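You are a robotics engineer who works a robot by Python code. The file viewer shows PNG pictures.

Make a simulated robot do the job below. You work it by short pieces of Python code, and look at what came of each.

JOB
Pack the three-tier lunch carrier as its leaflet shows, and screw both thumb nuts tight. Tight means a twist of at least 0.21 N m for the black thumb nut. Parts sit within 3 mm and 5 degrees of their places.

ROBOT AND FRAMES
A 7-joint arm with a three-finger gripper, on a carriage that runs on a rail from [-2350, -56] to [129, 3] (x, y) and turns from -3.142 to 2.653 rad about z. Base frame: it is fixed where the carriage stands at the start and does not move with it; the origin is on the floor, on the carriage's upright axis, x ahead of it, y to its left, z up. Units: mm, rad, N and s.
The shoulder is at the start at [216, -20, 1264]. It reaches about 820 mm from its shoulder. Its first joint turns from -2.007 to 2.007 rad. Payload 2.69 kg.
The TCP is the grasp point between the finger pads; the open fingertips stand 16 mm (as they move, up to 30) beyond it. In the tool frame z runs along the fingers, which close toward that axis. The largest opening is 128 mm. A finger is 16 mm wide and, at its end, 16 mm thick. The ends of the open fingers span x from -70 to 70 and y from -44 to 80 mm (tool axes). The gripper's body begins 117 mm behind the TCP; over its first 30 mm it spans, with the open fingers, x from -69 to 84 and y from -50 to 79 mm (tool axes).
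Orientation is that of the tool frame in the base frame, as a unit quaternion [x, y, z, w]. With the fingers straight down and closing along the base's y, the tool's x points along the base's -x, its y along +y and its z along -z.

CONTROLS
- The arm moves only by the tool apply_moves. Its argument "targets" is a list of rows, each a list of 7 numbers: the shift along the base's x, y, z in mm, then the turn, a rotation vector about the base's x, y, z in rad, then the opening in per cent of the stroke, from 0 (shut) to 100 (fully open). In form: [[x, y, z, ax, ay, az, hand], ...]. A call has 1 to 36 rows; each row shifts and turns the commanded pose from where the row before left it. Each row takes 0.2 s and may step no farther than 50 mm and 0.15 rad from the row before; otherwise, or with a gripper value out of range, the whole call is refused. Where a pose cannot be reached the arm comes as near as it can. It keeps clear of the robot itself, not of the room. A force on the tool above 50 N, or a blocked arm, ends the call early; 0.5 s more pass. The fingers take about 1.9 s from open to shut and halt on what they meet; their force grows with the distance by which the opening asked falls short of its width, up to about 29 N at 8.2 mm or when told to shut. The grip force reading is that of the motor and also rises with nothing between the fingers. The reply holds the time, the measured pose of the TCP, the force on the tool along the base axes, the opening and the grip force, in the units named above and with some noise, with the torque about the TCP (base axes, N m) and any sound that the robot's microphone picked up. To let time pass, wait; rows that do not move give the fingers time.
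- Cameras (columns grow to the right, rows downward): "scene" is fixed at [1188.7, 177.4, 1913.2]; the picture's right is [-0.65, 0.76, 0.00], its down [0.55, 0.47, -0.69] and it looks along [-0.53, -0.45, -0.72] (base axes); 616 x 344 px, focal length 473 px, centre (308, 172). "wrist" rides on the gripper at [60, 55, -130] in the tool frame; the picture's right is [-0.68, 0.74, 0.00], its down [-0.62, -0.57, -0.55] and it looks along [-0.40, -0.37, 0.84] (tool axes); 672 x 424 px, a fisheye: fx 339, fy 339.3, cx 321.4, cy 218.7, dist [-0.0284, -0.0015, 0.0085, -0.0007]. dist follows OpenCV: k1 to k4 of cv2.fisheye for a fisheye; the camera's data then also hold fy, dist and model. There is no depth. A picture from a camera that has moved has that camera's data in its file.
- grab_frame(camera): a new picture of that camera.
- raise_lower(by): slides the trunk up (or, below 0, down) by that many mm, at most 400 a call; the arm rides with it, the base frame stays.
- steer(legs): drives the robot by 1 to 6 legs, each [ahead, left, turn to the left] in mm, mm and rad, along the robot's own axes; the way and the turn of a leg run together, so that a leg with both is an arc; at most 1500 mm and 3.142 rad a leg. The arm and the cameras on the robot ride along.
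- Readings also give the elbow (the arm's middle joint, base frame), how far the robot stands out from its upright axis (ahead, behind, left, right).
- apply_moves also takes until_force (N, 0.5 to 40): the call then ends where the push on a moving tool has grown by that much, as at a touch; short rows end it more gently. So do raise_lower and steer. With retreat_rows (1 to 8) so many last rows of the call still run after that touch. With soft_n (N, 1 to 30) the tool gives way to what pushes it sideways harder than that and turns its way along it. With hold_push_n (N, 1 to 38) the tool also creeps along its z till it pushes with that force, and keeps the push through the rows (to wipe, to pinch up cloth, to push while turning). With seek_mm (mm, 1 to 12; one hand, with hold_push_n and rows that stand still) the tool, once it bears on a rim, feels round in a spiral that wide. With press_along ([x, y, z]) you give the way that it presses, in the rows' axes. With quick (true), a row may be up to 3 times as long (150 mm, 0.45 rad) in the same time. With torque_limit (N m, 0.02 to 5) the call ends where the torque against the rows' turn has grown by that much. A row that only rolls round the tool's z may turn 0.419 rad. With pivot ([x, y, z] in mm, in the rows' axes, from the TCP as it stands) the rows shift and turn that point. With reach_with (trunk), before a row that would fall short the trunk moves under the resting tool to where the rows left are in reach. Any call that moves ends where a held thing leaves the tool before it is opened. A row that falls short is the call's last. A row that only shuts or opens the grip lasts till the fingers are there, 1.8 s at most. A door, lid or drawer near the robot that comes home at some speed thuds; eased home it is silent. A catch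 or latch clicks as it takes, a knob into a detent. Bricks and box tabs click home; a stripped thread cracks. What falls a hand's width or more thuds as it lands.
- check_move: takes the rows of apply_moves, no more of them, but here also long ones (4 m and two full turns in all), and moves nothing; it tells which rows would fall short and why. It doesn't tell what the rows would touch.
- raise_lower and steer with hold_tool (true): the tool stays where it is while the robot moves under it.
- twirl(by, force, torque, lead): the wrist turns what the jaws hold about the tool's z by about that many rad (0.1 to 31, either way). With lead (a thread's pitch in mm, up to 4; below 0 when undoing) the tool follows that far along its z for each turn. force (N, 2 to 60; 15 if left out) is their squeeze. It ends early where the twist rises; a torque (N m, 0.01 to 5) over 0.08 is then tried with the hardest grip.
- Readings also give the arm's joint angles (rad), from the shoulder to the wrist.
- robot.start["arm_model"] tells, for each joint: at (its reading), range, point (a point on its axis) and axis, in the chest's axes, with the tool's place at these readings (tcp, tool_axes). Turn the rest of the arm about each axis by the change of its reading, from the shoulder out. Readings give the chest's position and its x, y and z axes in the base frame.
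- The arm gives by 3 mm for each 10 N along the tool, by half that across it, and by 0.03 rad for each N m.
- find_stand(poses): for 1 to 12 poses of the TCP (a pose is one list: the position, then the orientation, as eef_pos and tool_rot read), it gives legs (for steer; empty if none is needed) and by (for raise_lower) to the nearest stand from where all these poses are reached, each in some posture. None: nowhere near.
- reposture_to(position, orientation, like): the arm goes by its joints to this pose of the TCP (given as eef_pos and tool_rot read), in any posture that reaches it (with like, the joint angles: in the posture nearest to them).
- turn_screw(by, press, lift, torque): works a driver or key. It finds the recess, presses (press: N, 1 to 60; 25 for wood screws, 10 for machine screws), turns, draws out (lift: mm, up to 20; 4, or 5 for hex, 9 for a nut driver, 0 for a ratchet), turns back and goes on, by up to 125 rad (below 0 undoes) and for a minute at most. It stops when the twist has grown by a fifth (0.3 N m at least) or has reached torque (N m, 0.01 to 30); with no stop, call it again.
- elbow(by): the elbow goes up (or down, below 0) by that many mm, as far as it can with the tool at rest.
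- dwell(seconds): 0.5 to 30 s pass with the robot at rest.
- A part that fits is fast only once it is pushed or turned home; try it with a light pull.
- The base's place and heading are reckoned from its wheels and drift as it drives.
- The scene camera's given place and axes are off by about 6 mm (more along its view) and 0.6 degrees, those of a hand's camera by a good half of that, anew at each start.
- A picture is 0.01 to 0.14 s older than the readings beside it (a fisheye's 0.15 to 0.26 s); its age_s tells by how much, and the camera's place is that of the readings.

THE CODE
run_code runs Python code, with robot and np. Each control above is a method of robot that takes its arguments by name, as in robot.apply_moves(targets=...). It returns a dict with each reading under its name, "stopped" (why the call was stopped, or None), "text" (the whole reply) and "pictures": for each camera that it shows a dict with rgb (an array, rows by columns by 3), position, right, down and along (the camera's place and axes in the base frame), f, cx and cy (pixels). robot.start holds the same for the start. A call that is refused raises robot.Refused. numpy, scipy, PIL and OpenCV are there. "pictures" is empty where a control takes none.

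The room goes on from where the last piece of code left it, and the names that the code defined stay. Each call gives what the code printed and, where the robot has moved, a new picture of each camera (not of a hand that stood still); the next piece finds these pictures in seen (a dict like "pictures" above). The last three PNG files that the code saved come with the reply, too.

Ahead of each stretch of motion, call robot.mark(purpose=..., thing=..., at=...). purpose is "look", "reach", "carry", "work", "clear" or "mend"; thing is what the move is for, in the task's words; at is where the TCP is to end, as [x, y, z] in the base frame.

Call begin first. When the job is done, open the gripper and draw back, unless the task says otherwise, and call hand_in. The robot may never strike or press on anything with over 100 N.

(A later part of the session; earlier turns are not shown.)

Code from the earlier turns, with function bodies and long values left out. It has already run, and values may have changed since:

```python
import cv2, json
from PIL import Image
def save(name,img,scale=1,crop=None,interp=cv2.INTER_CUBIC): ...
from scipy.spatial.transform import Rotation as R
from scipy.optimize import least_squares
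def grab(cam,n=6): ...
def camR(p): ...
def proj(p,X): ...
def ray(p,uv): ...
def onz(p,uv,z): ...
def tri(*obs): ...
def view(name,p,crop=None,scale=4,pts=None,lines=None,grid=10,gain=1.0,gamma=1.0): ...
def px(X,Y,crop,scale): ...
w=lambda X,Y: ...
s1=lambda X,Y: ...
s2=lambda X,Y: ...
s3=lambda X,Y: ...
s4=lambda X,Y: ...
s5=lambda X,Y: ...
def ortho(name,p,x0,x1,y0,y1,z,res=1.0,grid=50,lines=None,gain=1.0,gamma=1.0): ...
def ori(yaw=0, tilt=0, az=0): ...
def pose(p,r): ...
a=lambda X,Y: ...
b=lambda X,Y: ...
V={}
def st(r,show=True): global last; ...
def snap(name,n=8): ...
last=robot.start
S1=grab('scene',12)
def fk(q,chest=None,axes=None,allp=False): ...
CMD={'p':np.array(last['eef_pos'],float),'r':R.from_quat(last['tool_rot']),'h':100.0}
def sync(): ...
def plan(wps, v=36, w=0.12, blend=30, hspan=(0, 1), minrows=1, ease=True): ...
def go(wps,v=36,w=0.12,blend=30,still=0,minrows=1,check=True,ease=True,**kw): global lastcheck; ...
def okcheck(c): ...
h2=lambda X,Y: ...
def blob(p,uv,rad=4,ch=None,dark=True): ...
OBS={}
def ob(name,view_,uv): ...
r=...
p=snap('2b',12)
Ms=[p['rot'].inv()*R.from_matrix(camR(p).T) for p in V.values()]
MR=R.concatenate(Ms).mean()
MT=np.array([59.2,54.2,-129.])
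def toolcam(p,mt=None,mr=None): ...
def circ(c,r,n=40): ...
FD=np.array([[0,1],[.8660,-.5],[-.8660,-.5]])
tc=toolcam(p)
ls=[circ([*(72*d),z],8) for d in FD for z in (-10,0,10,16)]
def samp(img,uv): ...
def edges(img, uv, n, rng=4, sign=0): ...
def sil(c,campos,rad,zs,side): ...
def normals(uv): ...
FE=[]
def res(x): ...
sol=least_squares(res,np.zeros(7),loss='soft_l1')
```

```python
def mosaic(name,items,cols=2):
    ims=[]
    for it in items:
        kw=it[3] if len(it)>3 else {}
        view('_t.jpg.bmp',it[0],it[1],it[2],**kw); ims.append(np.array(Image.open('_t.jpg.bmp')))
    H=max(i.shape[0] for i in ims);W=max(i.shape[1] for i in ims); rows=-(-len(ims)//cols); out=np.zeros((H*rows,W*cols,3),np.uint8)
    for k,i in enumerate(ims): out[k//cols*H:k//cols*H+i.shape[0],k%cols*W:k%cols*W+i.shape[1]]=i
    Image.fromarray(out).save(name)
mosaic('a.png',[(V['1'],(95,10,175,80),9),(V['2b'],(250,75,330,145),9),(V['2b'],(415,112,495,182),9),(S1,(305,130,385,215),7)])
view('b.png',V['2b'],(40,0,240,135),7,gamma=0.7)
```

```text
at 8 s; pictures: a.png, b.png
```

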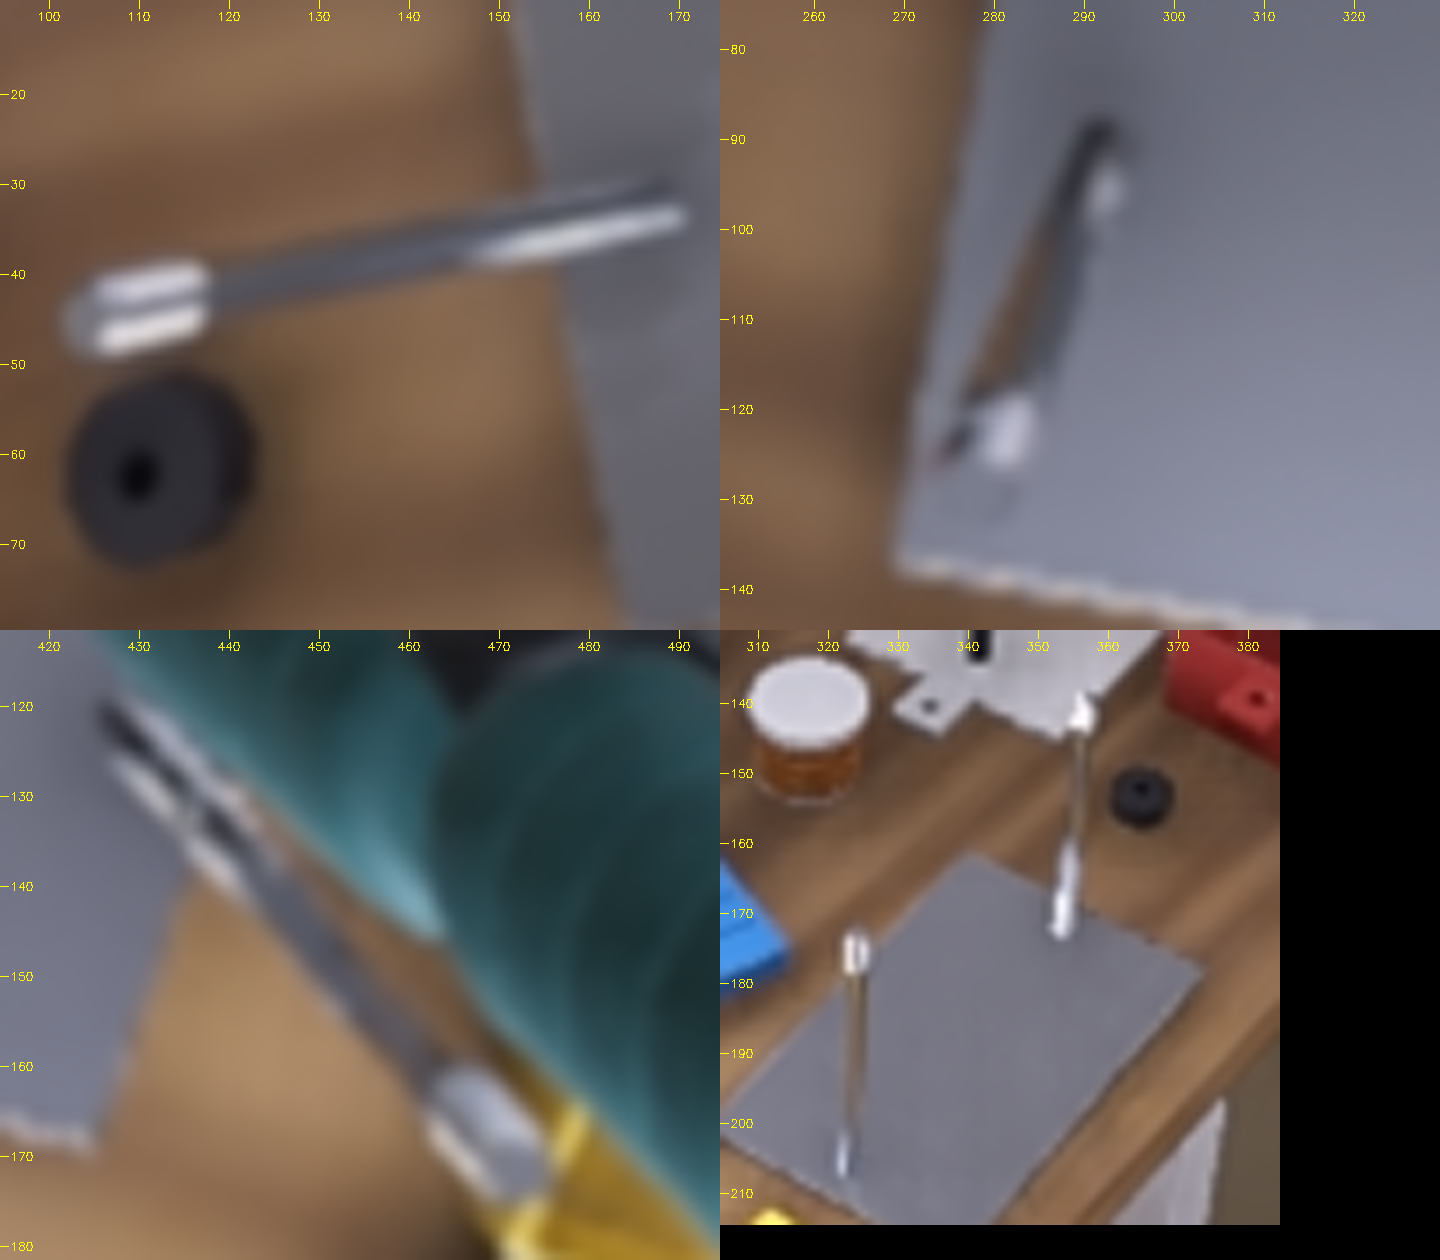

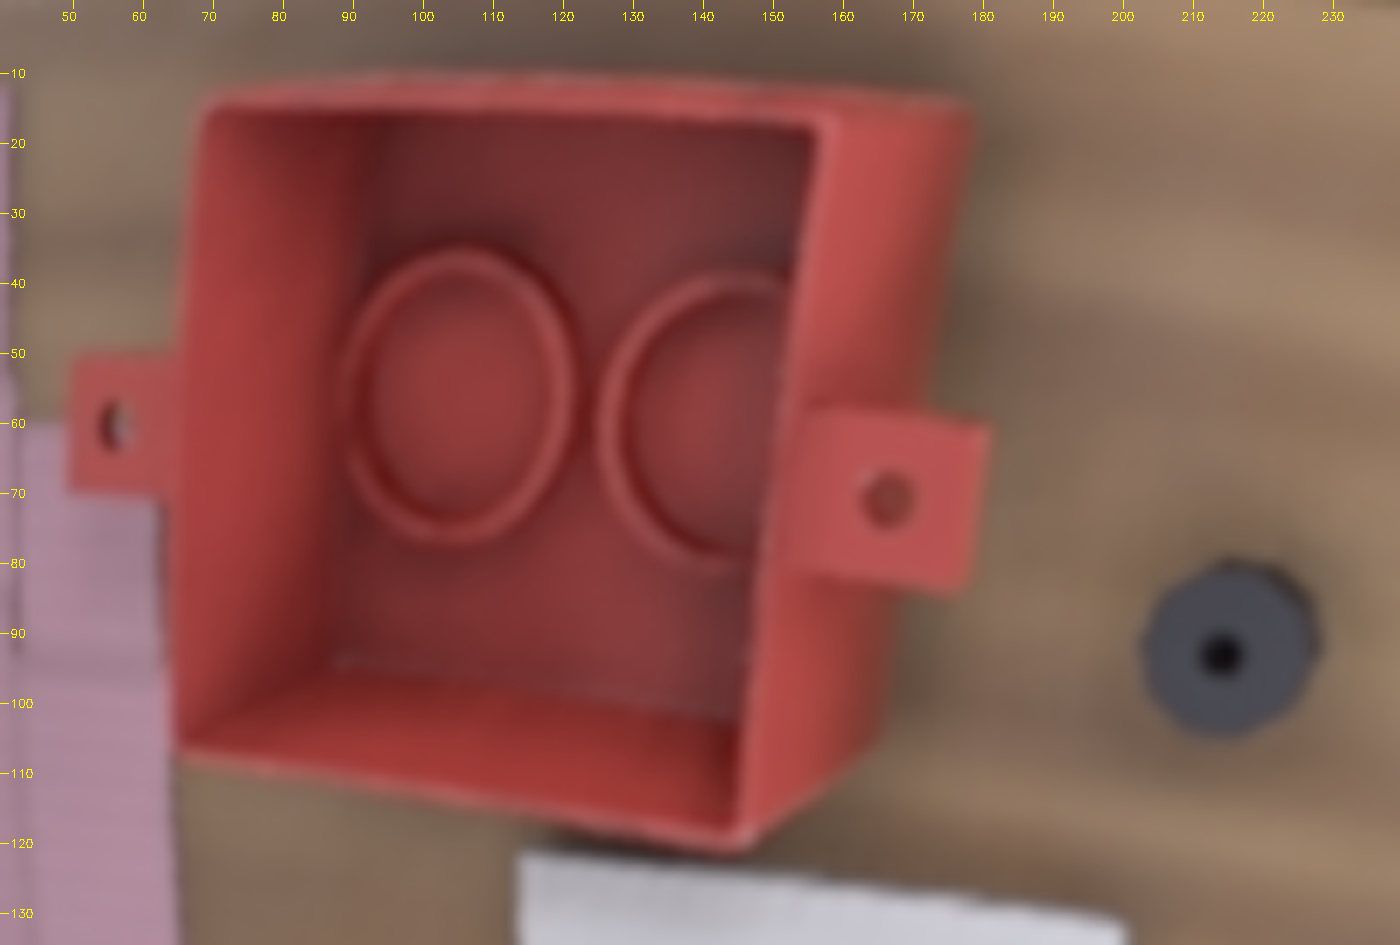

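```python
MT1=MT+sol.x[:3]; MR1=R.from_rotvec(sol.x[3:6])*MR; tc=toolcam(V['2b'],MT1,MR1)
def inplane(c,uv,fi,off=0):
    d=ray(c,uv)[0]; n=np.array([-FD[fi][1],FD[fi][0],0]); s=np.sign(n@c['position']); t=(s*off-n@c['position'])/(n@d); X=c['position']+t*d; return np.array([X[:2]@FD[fi],X[2]])
for nm,uv,fi,off in [('up1',(74,275),1,0),('up2',(98,422),1,0),('hub',(70,238),1,11),('hub2',(131,174),1,9),('mid',(128,205),1,0),('mid2',(103,255),1,0),('up1',(566,200),0,0),('up2',(529,422),0,0),('hub',(546,142),0,11),('hub2',(478,99),0,9)]: print(nm,fi,inplane(tc,uv,fi,off))
p=V['2b']; c7=lambda X,Y:px(X,Y,(40,0),7)
for xy in [(116,426),(887,499),(200,98),(828,112),(748,855),(172,755)]: print(onz(p,c7(*xy),897.5)[0])
```

```text
up1 1 [ 76.106 -71.514]
up2 1 [  49.85  -110.182]
hub 1 [ 77.762 -67.736]
hub2 1 [ 78.803 -23.462]
mid 1 [ 76.095 -31.126]
mid2 1 [ 71.394 -59.649]
up1 0 [ 75.405 -76.103]
up2 0 [  47.095 -113.974]
hub 0 [ 78.813 -68.861]
hub2 0 [ 79.383 -26.37 ]
[  28.006 -345.523  897.5  ]
[ 193.834 -345.42   897.5  ]
[  43.19  -286.035  897.5  ]
[ 173.01  -285.645  897.5  ]
[ 174.875 -408.121  897.5  ]
[  44.    -406.778  897.5  ]
at 8 s; pictures: none, as the robot has not moved
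```

```python
def chk(wps,dz=0):
    pp,qq=CMD['p'],CMD['r'];rows=[]
    for x in wps:
        p=np.array(x[0],float)+[0,0,dz]; q=x[1] if len(x)>1 and x[1] is not None else qq
        rows.append([float(a) for a in np.r_[p-pp,(q*qq.inv()).as_rotvec(),CMD['h']]]); pp,qq=p,q
    return robot.check_move(targets=rows)['text']
print(chk([([110,-406,960],ori(-60)),([110,-406,900],),([110,-406,1080],),([420,-406,1080],),([420,-406,905],)],150))
print(chk([([315,-505,1000],ori(-60)),([315,-505,885],),([291,-615,885],)],150))
print(chk([([600,-500,950],ori(-60)),([615,-541,885],),([615,-541,960],)],150))
robot.mark(purpose='reach',thing='red tier',at=[110,-407,900])
go([([110,-407,1110],ori(-60),35)],still=3)
p=snap('3',12); view('a.png',p,None,2,grid=50)
```

```text
every row is in reach
every row is in reach
every row is in reach
stopped: None | pos [109.2, -409.0, 1109.8] rot [0.499, 0.866, 0.0, 0.002] F [-0.2, -0.6, -0.7] M [0.01, -0.05, 0.05] w 44.4 ff 0.1 q [1.265, -0.667, 0.138, 2.417, -0.168, 0.677, -0.593] {}
at 10 s; pictures: scene, wrist, a.png
```

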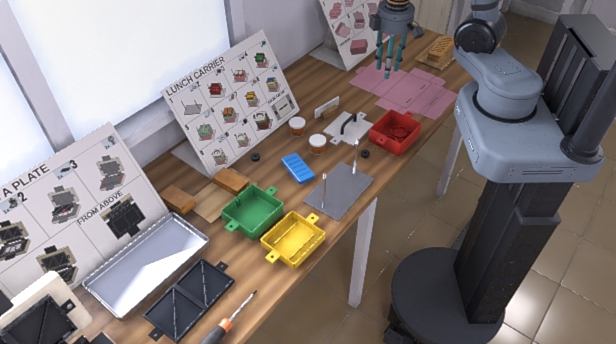

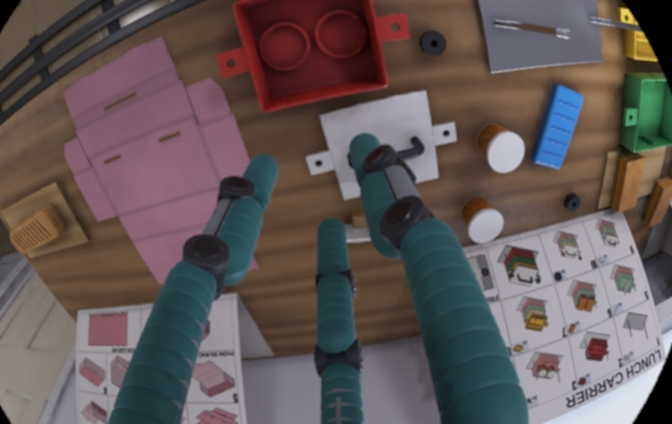

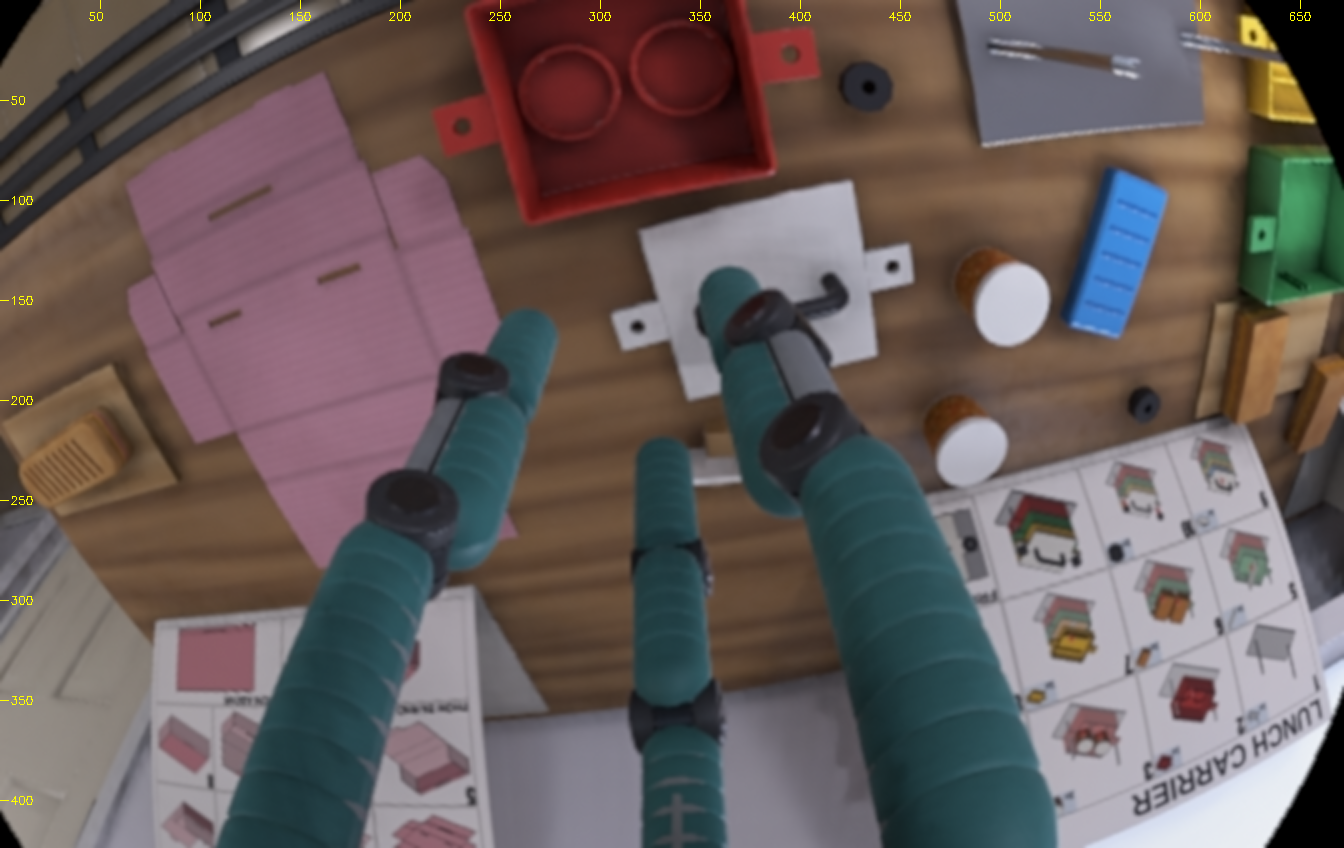

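```python
r=st(robot.raise_lower(by=-150)); CMD['p']=CMD['p']+[0,0,-150]; r=st(robot.dwell(seconds=0.5)); print(r['text'])
p=snap('4',12); view('a.png',p,None,2,grid=50)
for k in V:
    p=V[k]; print(k,p['rot'].inv().apply(p['position']-p['tcp']),(p['rot'].inv()*R.from_matrix(camR(p).T)*MR.inv()).as_rotvec())
```

```text
stopped: None | pos [109.3, -409.3, 959.1] rot [0.499, 0.866, 0.0, 0.002] F [0.2, -0.2, -0.2] M [0.02, 0.0, -0.01] w 44.4 ff 0.1 q [1.265, -0.672, 0.136, 2.414, -0.169, 0.681, -0.592] {}
stopped: None | pos [109.4, -409.1, 958.8] rot [0.499, 0.866, 0.0, 0.002] F [-0.8, -0.1, 0.3] M [0.02, 0.0, 0.02] w 44.4 ff 0.1 q [1.265, -0.672, 0.138, 2.414, -0.169, 0.681, -0.592] {}
time_s: 12.9
eef_pos: [109.4, -409.1, 958.8]
tool_rot: [0.499, 0.866, 0.0, 0.002]
contact_force: [-0.8, -0.1, 0.3]
mean force: [-0.17, 0.02, -0.11]
moment: [0.02, 0.0, 0.02]
gripper_width: 44.4
finger_force: 0.1
joint angles: [1.265, -0.672, 0.138, 2.414, -0.169, 0.681, -0.592]
elbow: [88.2, -249.4, 1411.1]
trunk travel left (down, up): [-751.0, 239.0]
robot x, y, heading: [126.7, 5.0, -0.86]
stands out: [373.0, 1795.0, 242.0, 2158.0]
chest position: [127.7, 2.2, 1135.7]
chest axes: [[0.6509, -0.7591, 0.0], [0.7591, 0.6509, 0.0], [0.0, 0.0, 1.0]]
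0 [  59.008   54.082 -127.5  ] [ 0.001  0.001 -0.001]
1 [  58.636   53.304 -128.938] [-0.001 -0.002 -0.002]
2 [  59.751   55.264 -130.31 ] [0.    0.001 0.001]
2b [  59.725   55.128 -130.324] [-0.     0.     0.002]
3 [  60.491   54.652 -129.202] [-0.001 -0.002  0.001]
4 [  60.59    55.871 -130.8  ] [0.003 0.    0.   ]
at 13 s; pictures: scene, wrist, a.png
```

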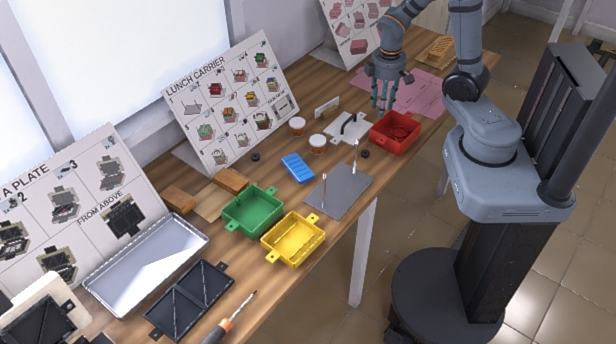

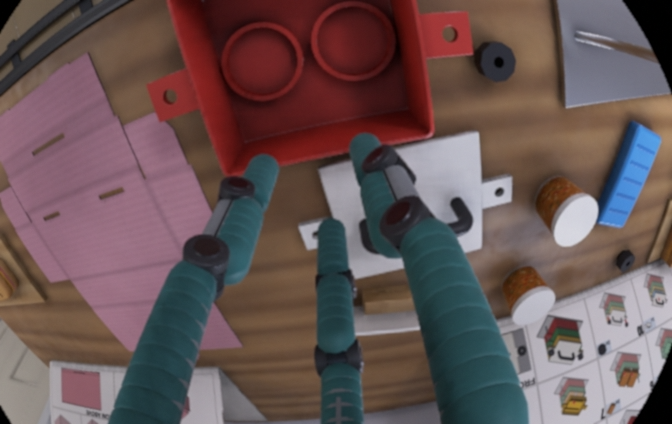

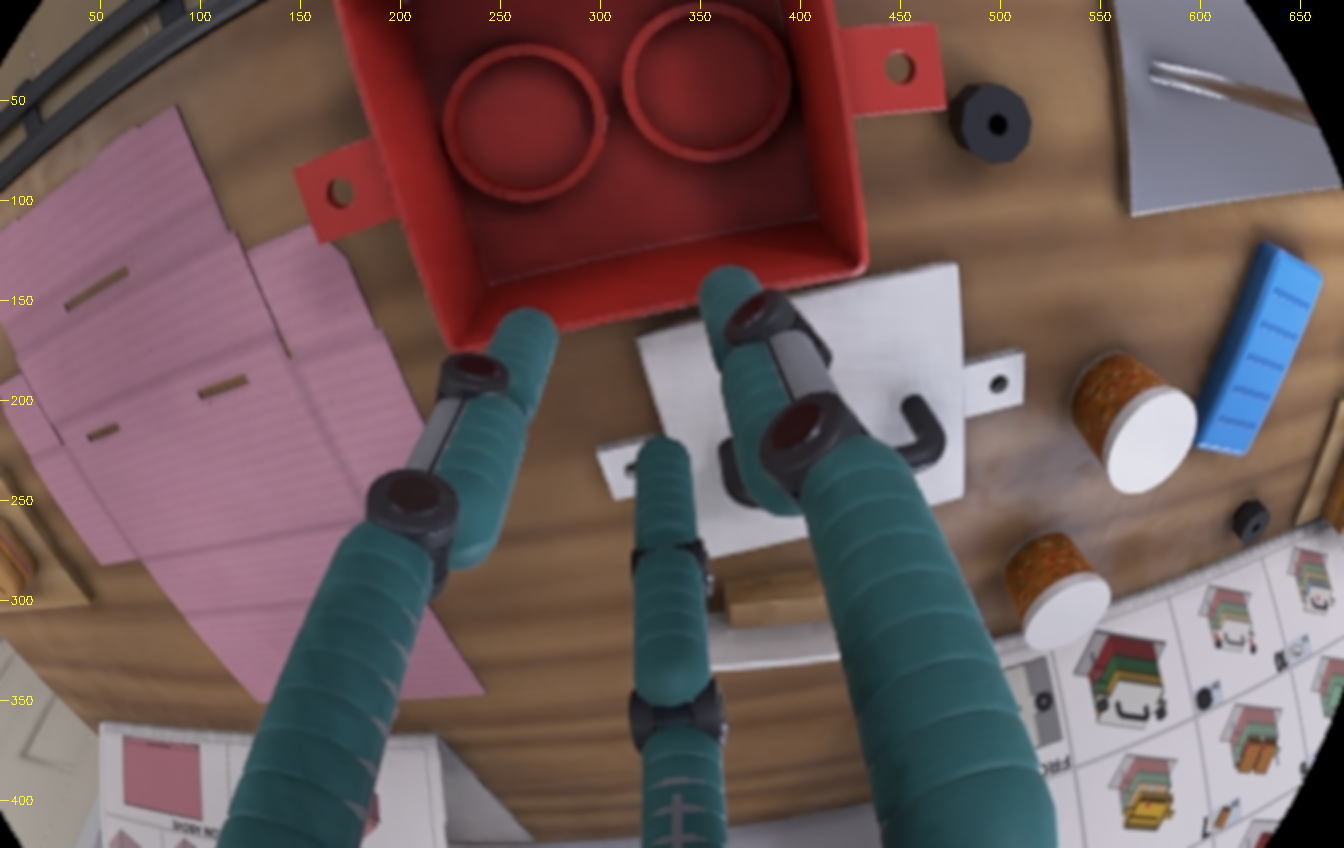

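```python
def fitcircle(p,c0,r0,rng=3,img=None,sign=0,arc=None,fixr=False,it=3,n=48):
    c=np.array(c0,float); r=r0; img=p['rgb'] if img is None else img
    t=np.linspace(0,2*np.pi,n,endpoint=False) if arc is None else np.radians(np.concatenate([np.linspace(a,b,max(3,int((b-a)/360*n))) for a,b in arc]))
    D=np.c_[np.cos(t),np.sin(t),0*t]
    for i in range(it):
        uv=proj(p,c+r*D); T=proj(p,c+r*D+0.05*np.c_[-D[:,1],D[:,0],0*t])-uv; nn=np.c_[-T[:,1],T[:,0]]; nn/=np.linalg.norm(nn,axis=1)[:,None]
        nn*=np.sign((nn*(proj(p,c+(r+.1)*D)-uv)).sum(1))[:,None]
        e,g=edges(img,uv,nn,rng if i==0 else min(rng,2),sign); ok=g>0; X=onz(p,e[ok],c[2])
        s=least_squares(lambda x:np.r_[np.hypot(X[:,0]-x[0],X[:,1]-x[1])-x[2],(x[2]-r0)*(100 if fixr else 0.01)],[c[0],c[1],r],loss='soft_l1',f_scale=0.2); c[:2]=s.x[:2]; r=s.x[2]
    return c,r,np.median(np.abs(s.fun))
for n,v_,xy,z in [('Rh1','3',(462,126),897.5),('Rh2','3',(790,54),897.5),('Rh1','4',(340,192),897.5),('Rh2','4',(900,67),897.5),('Rh1','2',(111,119),897.5),('Rh2','2',(333,140),897.5),('Rh2','1',(132,117),897.5)]:
    p=V[v_]; red=(p['rgb'][...,0]-p['rgb'][...,1]); c,r_,e=fitcircle(p,onz(p,h2(*xy),z)[0],4.5,rng=2,img=red,sign=1); print(n,v_,c,r_,e); ob(n,v_,proj(p,c)[0])
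for n,v_,xy,rad,ch in [('Lh1','3',(637,326),7,None),('Lh2','3',(892,266),6,None),('Lh2','4',(999,384),7,None),('n1','3',(868,87),6,None),('n1','4',(997,124),8,None),('n2','3',(1146,407),3.5,None),('n2','4',(1253,524),3.5,None),('Gh1','3',(1261,235),4,1)]:
    ob(n,v_,blob(V[v_],h2(*xy),rad,ch))
for n,v_,xy in [('pot1','2',(500,428)),('pot1','3',(1010,302)),('pot1','4',(1150,441)),('pot2','1',(340,454)),('pot2','2',(447,540)),('pot2','3',(971,451)),('pot2','4',(1068,611))]:
    p=V[v_]; c,r_,e=fitcircle(p,onz(p,h2(*xy),884)[0],25,rng=3,img=p['rgb'][...,2],sign=-1); print(n,v_,c,r_,e); ob(n,v_,proj(p,c)[0])
def camfrom(p,x,mode):
    q=dict(p)
    if mode=='cam':
        Rc=R.from_matrix(camR(p).T); Rt=Rc*MR.inv(); pos=p['position']+Rt.apply(x[:3])
    else:
        Rt=p['rot']; pos=p['tcp']+Rt.apply(MT+x[:3])
    m=(Rt*R.from_rotvec(x[3:6])*MR).as_matrix(); q.update(position=pos,right=m[:,0],down=m[:,1],along=m[:,2]); return q
names=['Rh1','Rh2','Lh1','Lh2','n1','n2','Gh1','pot1','pot2']
for mode in ['cam','eef']:
    X0=np.array([tri(*[(V[k],uv) for k,uv in OBS[n].items()])[0] for n in names])
    def res(x):
        C={k:camfrom(V[k],x,mode) for k in V}; out=[]
        for i,n in enumerate(names):
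            for k,uv in OBS[n].items(): out+=list((proj(C[k],x[6+3*i:9+3*i])[0]-uv)/0.4)
        return np.r_[out,x[:3]/2.5,x[3:6]/.005]
    s_=least_squares(res,np.r_[np.zeros(6),X0.ravel()],loss='soft_l1'); print(mode,s_.x[:3],s_.x[3:6]*1000,np.sqrt(np.mean(s_.fun[:-6]**2))*.4); print(s_.x[6:].reshape(-1,3))
```

```text
Rh1 3 [  30.954 -345.953  897.5  ] 4.140496797588504 0.07476220559011715
Rh2 3 [ 197.258 -345.679  897.5  ] 4.448879768825219 0.13733552380897063
Rh1 4 [  29.224 -344.977  897.5  ] 4.518566424632511 0.0866457424748317
Rh2 4 [ 198.123 -345.036  897.5  ] 4.729351091861547 0.060919904112513024
Rh1 2 [  26.859 -344.386  897.5  ] 4.176883299691812 0.07677610381906241
Rh2 2 [ 193.506 -344.472  897.5  ] 4.554721128655464 0.09001314352936696
Rh2 1 [ 193.517 -345.341  897.5  ] 4.244298550197812 0.18320929306497025
pot1 2 [ 316.14  -510.397  884.   ] 28.200947664493583 0.3604533973904367
pot1 3 [ 325.11  -511.846  884.   ] 28.394018373432143 0.19586402954434945
pot1 4 [ 330.423 -516.283  884.   ] 28.61235297438885 0.09834817118403016
pot2 1 [ 289.195 -617.143  884.   ] 29.039769381422172 0.934561825917843
pot2 2 [ 291.086 -617.994  884.   ] 28.783183733978664 0.7782583525516991
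pot2 3 [ 299.573 -620.766  884.   ] 28.585089246935052 0.42365573072629736
pot2 4 [ 304.19  -628.904  884.   ] 28.45884696135645 0.18307540031023883
cam [-1.818 -5.202  0.225] [1.765 6.992 0.582] 0.25166765933502416
[[  27.463 -347.77   903.39 ]
 [ 191.477 -347.946  902.235]
 [  81.828 -497.326  855.108]
 [ 246.16  -487.873  854.205]
 [ 239.887 -373.034  867.3  ]
 [ 472.435 -631.875  864.577]
 [ 558.685 -481.434  885.345]
 [ 313.077 -507.876  894.438]
 [ 288.926 -614.224  892.893]]
eef [ 0.644  0.355 -0.041] [ 3.003  1.231 -6.29 ] 0.20703863226854186
[[  31.068 -346.457  901.512]
 [ 194.916 -345.265  902.123]
 [  87.056 -495.035  856.09 ]
 [ 250.67  -484.543  855.087]
 [ 243.555 -370.076  867.498]
 [ 477.25  -626.589  866.788]
 [ 562.481 -475.952  886.891]
 [ 317.654 -504.13   895.086]
 [ 294.143 -610.198  894.454]]
at 13 s; pictures: none, as the robot has not moved
```

```python
FE2=[(fi,side,zs,e,n,72.) for fi,side,zs,e,n in FE]
rr=44.4/2+8
for fi,side,zr in [(0,1,(14,23)),(0,-1,(14,23)),(1,1,(8,23)),(1,-1,(8,23)),(2,1,(0,23)),(2,-1,(0,23))]:
    zs=np.linspace(*zr,10); uv=proj(tc,sil(rr*FD[fi],MT1,8,zs,side)); n=normals(uv); es=[]
    for k in ['3','4']:
        im=V[k]['rgb']; e,g=edges(im,uv,n,4); es.append(e); print(fi,side,k,np.round(((e-uv)*n).sum(1),1),np.round(g.mean()))
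    FE2.append((fi,side,zs,np.median(es,axis=0),n,rr))
def BA(names,show=True):
    X0=np.array([tri(*[(V[k],uv) for k,uv in OBS[n].items()])[0] for n in names])
    def res(x):
        C={k:camfrom(V[k],x,'eef') for k in V}; out=[]
        for i,n in enumerate(names):
            for k,uv in OBS[n].items(): out+=list((proj(C[k],x[8+3*i:11+3*i])[0]-uv)/0.5)
        mt=MT+x[:3]; c=toolcam(V['3'],mt,R.from_rotvec(x[3:6])*MR); o2=[]
        for fi,side,zs,e,n,r_ in FE2: o2.append(np.median(((proj(c,sil((r_+x[7])*FD[fi],mt,8+x[6],zs,side))-e)*n).sum(1))/0.6)
        res.parts=(np.array(out),np.array(o2))
        return np.r_[out,o2,x[:3]/2.5,x[3:6]/.005,x[6]/.3,x[7]/.4]
    s_=least_squares(res,np.r_[np.zeros(8),X0.ravel()],loss='soft_l1'); res(s_.x)
    if show:
        print(s_.x[:3],s_.x[3:6]*1000,s_.x[6:8],np.sqrt(np.mean(res.parts[0]**2))*.5,res.parts[1]*.6); print('sd',np.sqrt(np.diag(np.linalg.inv(s_.jac.T@s_.jac)))[:6]*[1,1,1,1e3,1e3,1e3])
        for i,n in enumerate(names): print(n,s_.x[8+3*i:11+3*i])
    return s_.x[:6]
XM=BA(names)
def C(k): return camfrom(V[k],XM,'eef')
def rect(c,yaw,a,b,z=None):
    Rz=R.from_euler('z',yaw,degrees=True); pts=[]
    cs=np.array([[-a,-b],[a,-b],[a,b],[-a,b],[-a,-b]])/2
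    for i in range(4): pts+=[cs[i]+(cs[i+1]-cs[i])*t for t in np.linspace(0,1,12)]
    pts=np.array(pts); return Rz.apply(np.c_[pts,np.zeros(len(pts))])+np.array([c[0],c[1],c[2] if z is None else z])
ortho('a.png',C('4'),0,230,-430,-300,902,0.17,10,gamma=0.7)
```

```text
0 1 3 [-2.5 -2.5 -2.4 -2.4 -2.4 -2.5 -2.6 -2.6 -2.4 -2.1] 64.0
0 1 4 [ 1.4  1.5  1.8  0.1  0.3  0.2  0.  -0.1 -0.1 -0.2] 23.0
0 -1 3 [-2.2 -1.4 -0.9 -0.8 -0.7  3.7  3.8  3.3  0.6  0.5] 10.0
0 -1 4 [-3.3 -1.3 -0.8 -0.5 -0.5  3.7  3.9  3.4  3.2  0.5] 7.0
1 1 3 [-2.1 -0.9 -0.2 -0.4 -0.3 -0.2  0.  -0.1  0.1  0.3] 37.0
1 1 4 [-2.2 -1.5 -1.5 -0.6 -0.2 -0.3 -0.4 -0.6 -0.4 -0.3] 22.0
1 -1 3 [-0.5 -0.5 -0.5 -0.4 -0.4 -0.5 -0.1 -0.2 -0.1 -0.2] 21.0
1 -1 4 [-0.5 -0.6 -0.4 -0.2 -0.3  0.   0.2  0.  -0.   0. ] 26.0
2 1 3 [0.6 0.4 0.5 0.5 0.6 0.7 0.5 0.5 0.3 0.4] 20.0
2 1 4 [ 0.7  0.4  0.5  0.7  0.4  0.5  0.6  0.6  0.4 -3.9] 35.0
2 -1 3 [-1.1 -0.6 -1.2 -1.1  0.4  0.1 -0.4 -0.5 -0.9 -0.8] 24.0
2 -1 4 [-0.7 -0.5 -0.4 -0.6 -0.8 -0.8 -0.6 -0.5 -0.6 -0.9] 48.0
[-0.061  1.351 -0.364] [ 3.983  0.843 -6.511] [-0.078 -0.016] 0.2211474053397364 [-0.021 -0.496 -0.299 -0.359 -0.836  0.09   1.735  0.203  0.525  0.282 -0.616  0.278]
sd [0.402 0.382 2.528 1.493 1.84  1.14 ]
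Rh1 [  31.886 -346.751  901.41 ]
Rh2 [ 195.96  -345.491  902.486]
Lh1 [  88.03  -495.365  856.562]
Lh2 [ 251.701 -484.798  855.51 ]
n1 [ 244.57  -370.31   867.841]
n2 [ 478.338 -626.9    867.157]
Gh1 [ 563.605 -476.229  886.939]
pot1 [ 318.753 -504.376  895.405]
pot2 [ 295.222 -610.452  894.949]
at 13 s; pictures: a.png
```

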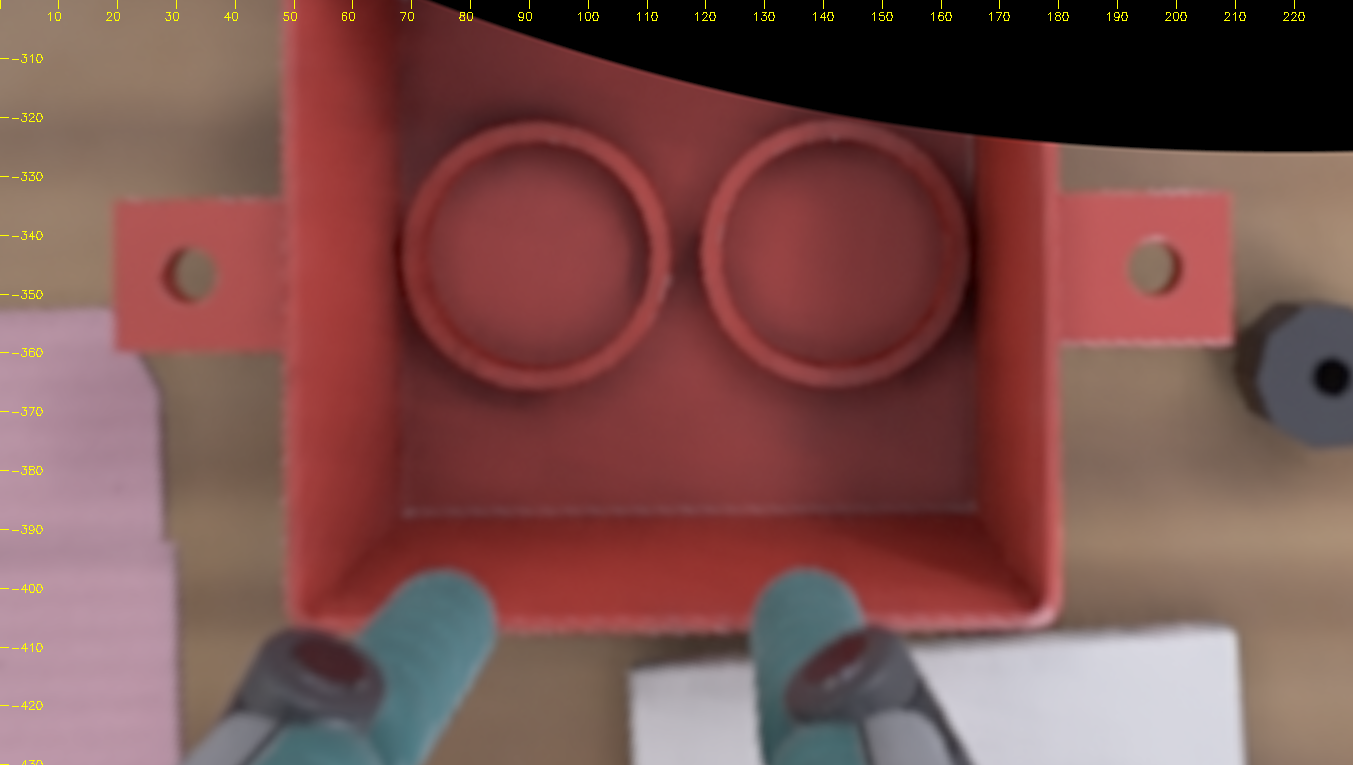

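```python
sync()
go([([114.7,-403,935],ori(-59.6),28),([114.7,-403,901],None,20)],v=18,still=1)
r=st(robot.apply_moves(targets=[[0,0,0,0,0,0,0]]*3)); CMD['h']=0; print(r['text'])
p=snap('5',12); view('a.png',p,None,2,grid=50)
```

```text
stopped: None | pos [115.7, -403.5, 902.7] rot [0.498, 0.867, 0.0, 0.0] F [-0.1, -0.4, -0.1] M [0.0, -0.01, 0.0] w 25.2 ff 0.0 q [1.419, -0.925, 0.361, 2.436, -0.101, 0.398, -0.412] {}
stopped: None | pos [115.7, -403.6, 902.7] rot [0.498, 0.867, -0.001, 0.0] F [0.6, -0.3, -0.1] M [-0.04, -0.06, -0.03] w 8.1 ff 29.0 q [1.419, -0.927, 0.361, 2.438, -0.101, 0.394, -0.408] {}
time_s: 15.9
eef_pos: [115.7, -403.6, 902.7]
tool_rot: [0.498, 0.867, -0.001, 0.0]
contact_force: [0.6, -0.3, -0.1]
mean force: [-0.03, -0.04, 0.13]
moment: [-0.04, -0.06, -0.03]
gripper_width: 8.1
finger_force: 29.0
joint angles: [1.419, -0.927, 0.361, 2.438, -0.101, 0.394, -0.408]
elbow: [92.1, -290.5, 1391.8]
joints allow a turn about the tool's z of: [3.491, -2.618]
trunk travel left (down, up): [-751.0, 239.0]
robot x, y, heading: [126.7, 5.0, -0.86]
stands out: [373.0, 1795.0, 242.0, 2158.0]
chest position: [127.7, 2.2, 1135.8]
chest axes: [[0.651, -0.7591, 0.0], [0.7591, 0.651, 0.0], [0.0, 0.0, 1.0]]
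at 16 s; pictures: scene, wrist, a.png
```

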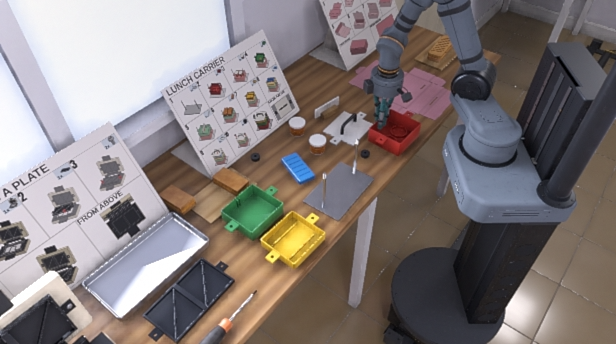

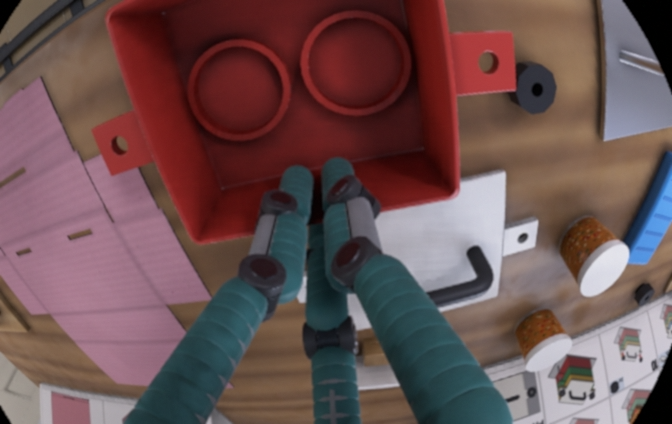

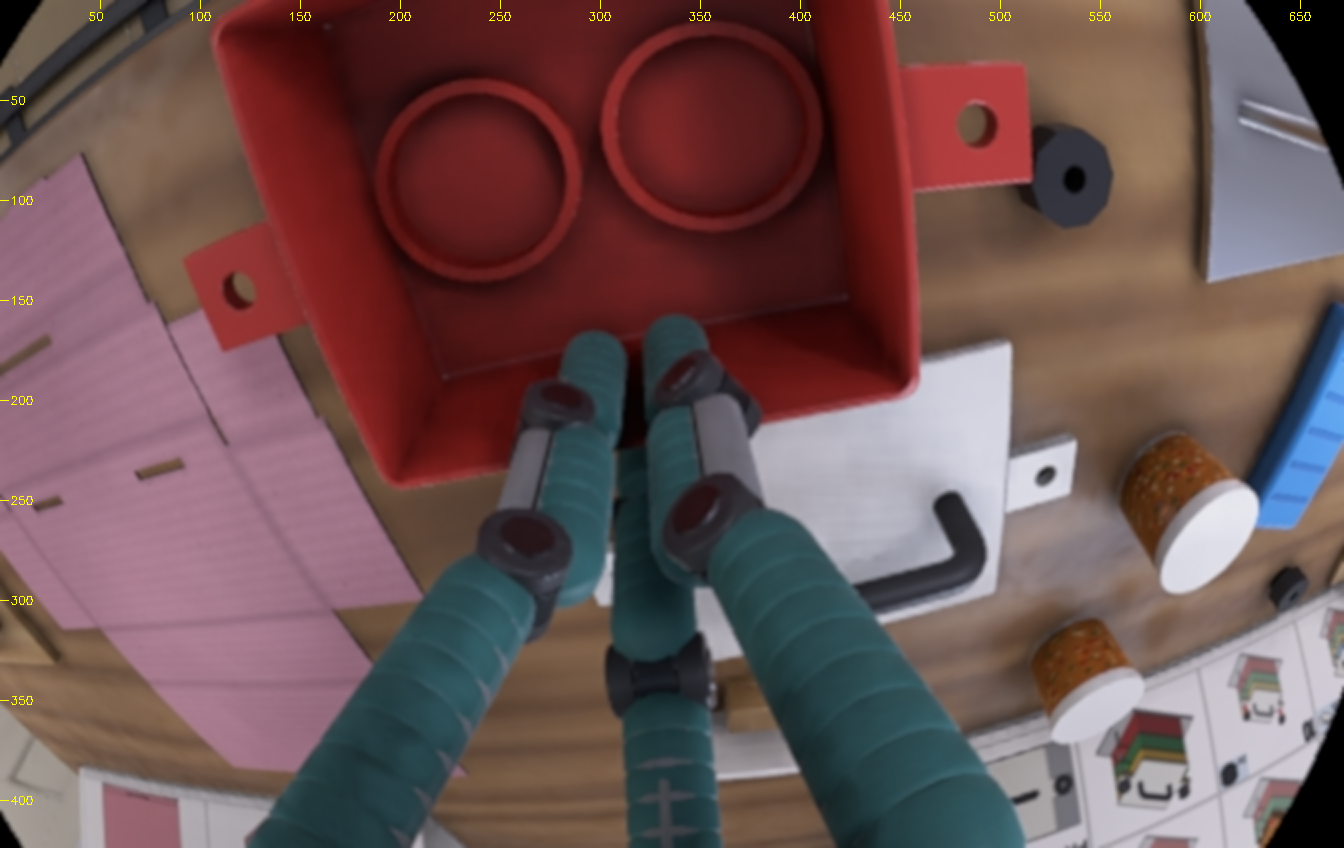

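```python
p=C('5'); red=(p['rgb'][...,0]-p['rgb'][...,1])
for xy in [(238,290),(976,124)]:
    c,r_,e=fitcircle(p,onz(p,h2(*xy),902)[0],4.6,rng=3,img=red,sign=1); print(c,r_,e,p['rot'].inv().apply(c-p['tcp']))
print('rod1',*tri((C('1'),(104.3,45.2)),(C('2b'),(277.8,128.3)),(C('3'),h2(1138,69))))
print('rod1 base',*tri((C('1'),(168,32)),(C('2b'),(292.8,89.5)),(C('3'),h2(992,47)),(C('4'),h2(1153,71)),(C('5'),h2(1243,110))))
for z in (995,1000,1005): print(onz(C('2b'),(472.2,171.8),z))
print('P2',*tri((C('1'),h2(331,162)),(C('2'),h2(538,274)),(C('3'),h2(982,146)),(C('4'),h2(1131,215)),(C('5'),h2(1207,282))))
print('P3',*tri((C('1'),h2(644,110)),(C('2'),h2(849,338)),(C('3'),h2(1204,123))))
for xy in [(573,69),(910,154),(538,274),(849,338)]: print(onz(C('2'),h2(*xy),854))
```

```text
[  32.048 -349.159  902.   ] 4.849867901223154 0.07219955115856891 [ 89.174 -44.828   0.689]
[ 197.491 -347.868  902.   ] 4.8457750046382095 0.02962609989614773 [ 6.933 98.732  0.522]
rod1 [ 332.05  -350.539  996.817] [0.75, 0.85, 0.64]
rod1 base [ 331.871 -350.081  856.765] [1.14, 0.64, 1.15, 0.72, 0.48]
[[ 496.916 -339.576  995.   ]]
[[ 493.759 -338.056 1000.   ]]
[[ 490.602 -336.536 1005.   ]]
P2 [ 318.799 -412.979  856.817] [0.89, 0.61, 0.52, 0.49, 0.57]
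P3 [ 517.991 -399.544  855.955] [0.23, 0.4, 0.21]
[[ 309.286 -289.379  854.   ]]
[[ 508.434 -275.07   854.   ]]
[[ 318.919 -414.643  854.   ]]
[[ 518.573 -400.487  854.   ]]
at 16 s; pictures: none, as the robot has not moved
```

```python
robot.mark(purpose='carry',thing='red tier',at=[418,-400,909])
sync()
go([([116,-403.5,950],ori(-59.6)),([215,-392,1075],ori(-58.5)),([416,-374,1075],ori(-56)),([416,-374,1060],)],v=30,still=3)
p=snap('6',12); view('a.png',p,None,2,grid=50); print(last['text'])
```

```text
stopped: None | pos [415.3, -373.1, 1059.8] rot [0.47, 0.883, -0.001, 0.0] F [-0.6, -0.2, -1.4] M [-0.09, -0.02, -0.01] w 8.1 ff 28.3 q [0.75, -1.019, 0.173, 1.855, -0.37, 1.311, 0.019] {}
time_s: 19.8
eef_pos: [415.3, -373.1, 1059.8]
tool_rot: [0.47, 0.883, -0.001, 0.0]
contact_force: [-0.6, -0.2, -1.4]
mean force: [0.14, -0.17, -1.69]
moment: [-0.09, -0.02, -0.01]
gripper_width: 8.1
finger_force: 28.3
joint angles: [0.75, -1.019, 0.173, 1.855, -0.37, 1.311, 0.019]
elbow: [228.9, -249.0, 1415.8]
joints allow a turn about the tool's z of: [2.967, -2.967]
trunk travel left (down, up): [-751.0, 239.0]
robot x, y, heading: [126.7, 5.0, -0.86]
stands out: [544.0, 1795.0, 242.0, 2158.0]
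chest position: [127.8, 2.2, 1135.5]
chest axes: [[0.651, -0.7591, -0.0001], [0.7591, 0.651, 0.0], [0.0001, -0.0001, 1.0]]
at 20 s; pictures: scene, wrist, a.png
```

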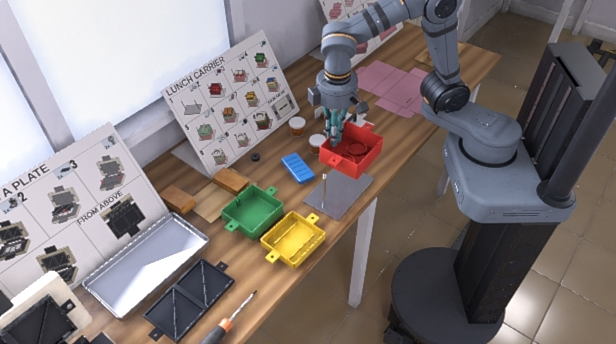

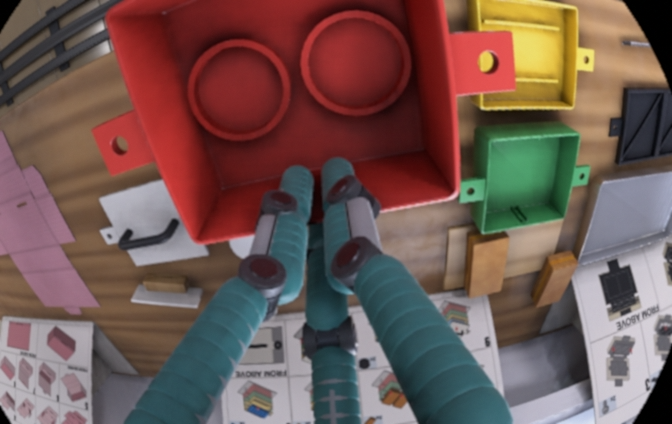

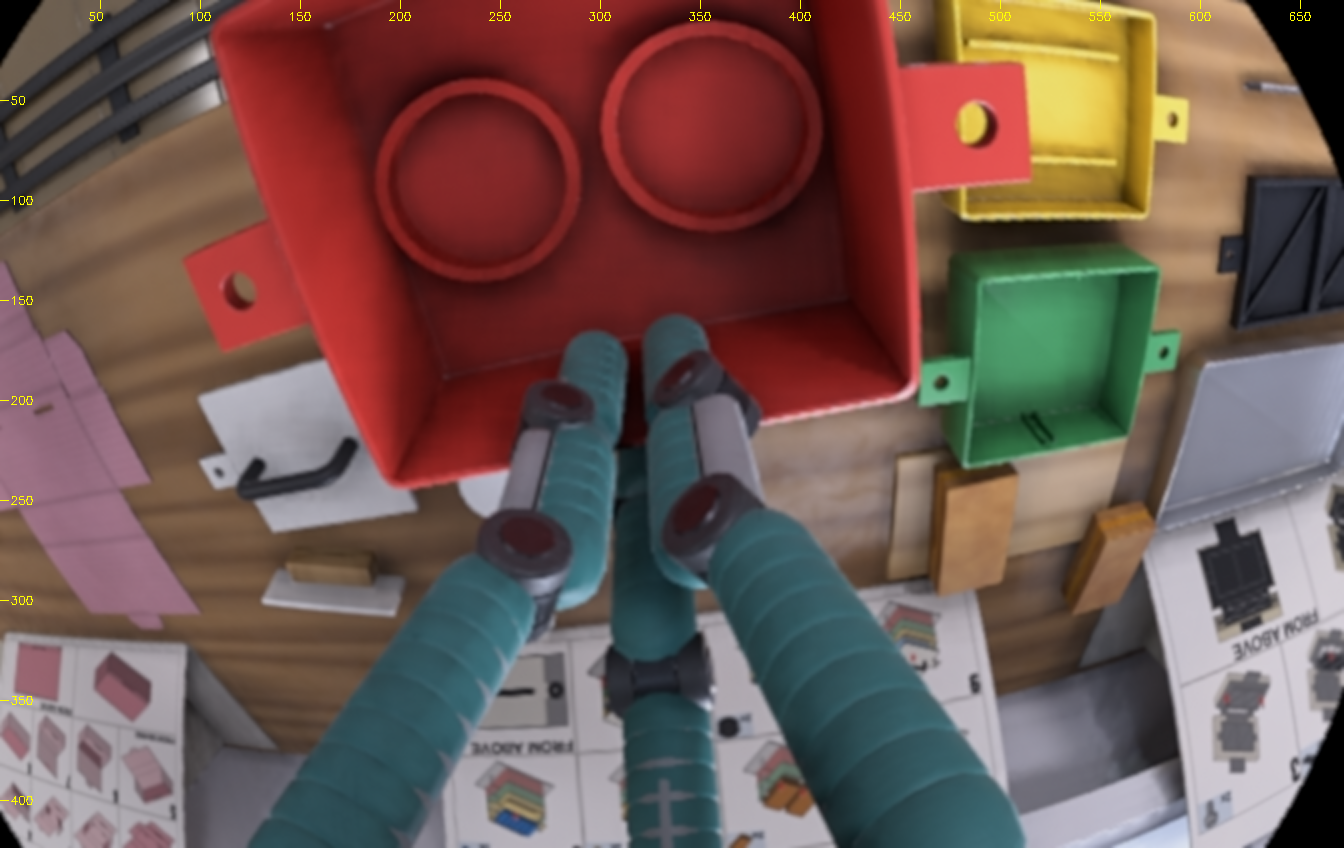

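```python
go([([416,-375,1007],)],v=15,still=3)
p=snap('7',12); p=C('7')
ROD=np.array([[332,-350.4,997],[495.6,-339,997]])
ls=[circ(x,4) for x in ROD]
mosaic('a.png',[(p,(85,105,185,225),7,dict(lines=ls)),(p,(435,20,535,140),7,dict(lines=ls))])
```

```text
stopped: None | pos [413.7, -374.5, 1006.8] rot [0.47, 0.883, -0.001, 0.0] F [0.1, 0.5, -1.5] M [-0.08, 0.01, -0.02] w 8.1 ff 28.8 q [0.846, -1.134, 0.288, 1.932, -0.293, 1.077, 0.115] {}
at 22 s; pictures: scene, wrist, a.png
```

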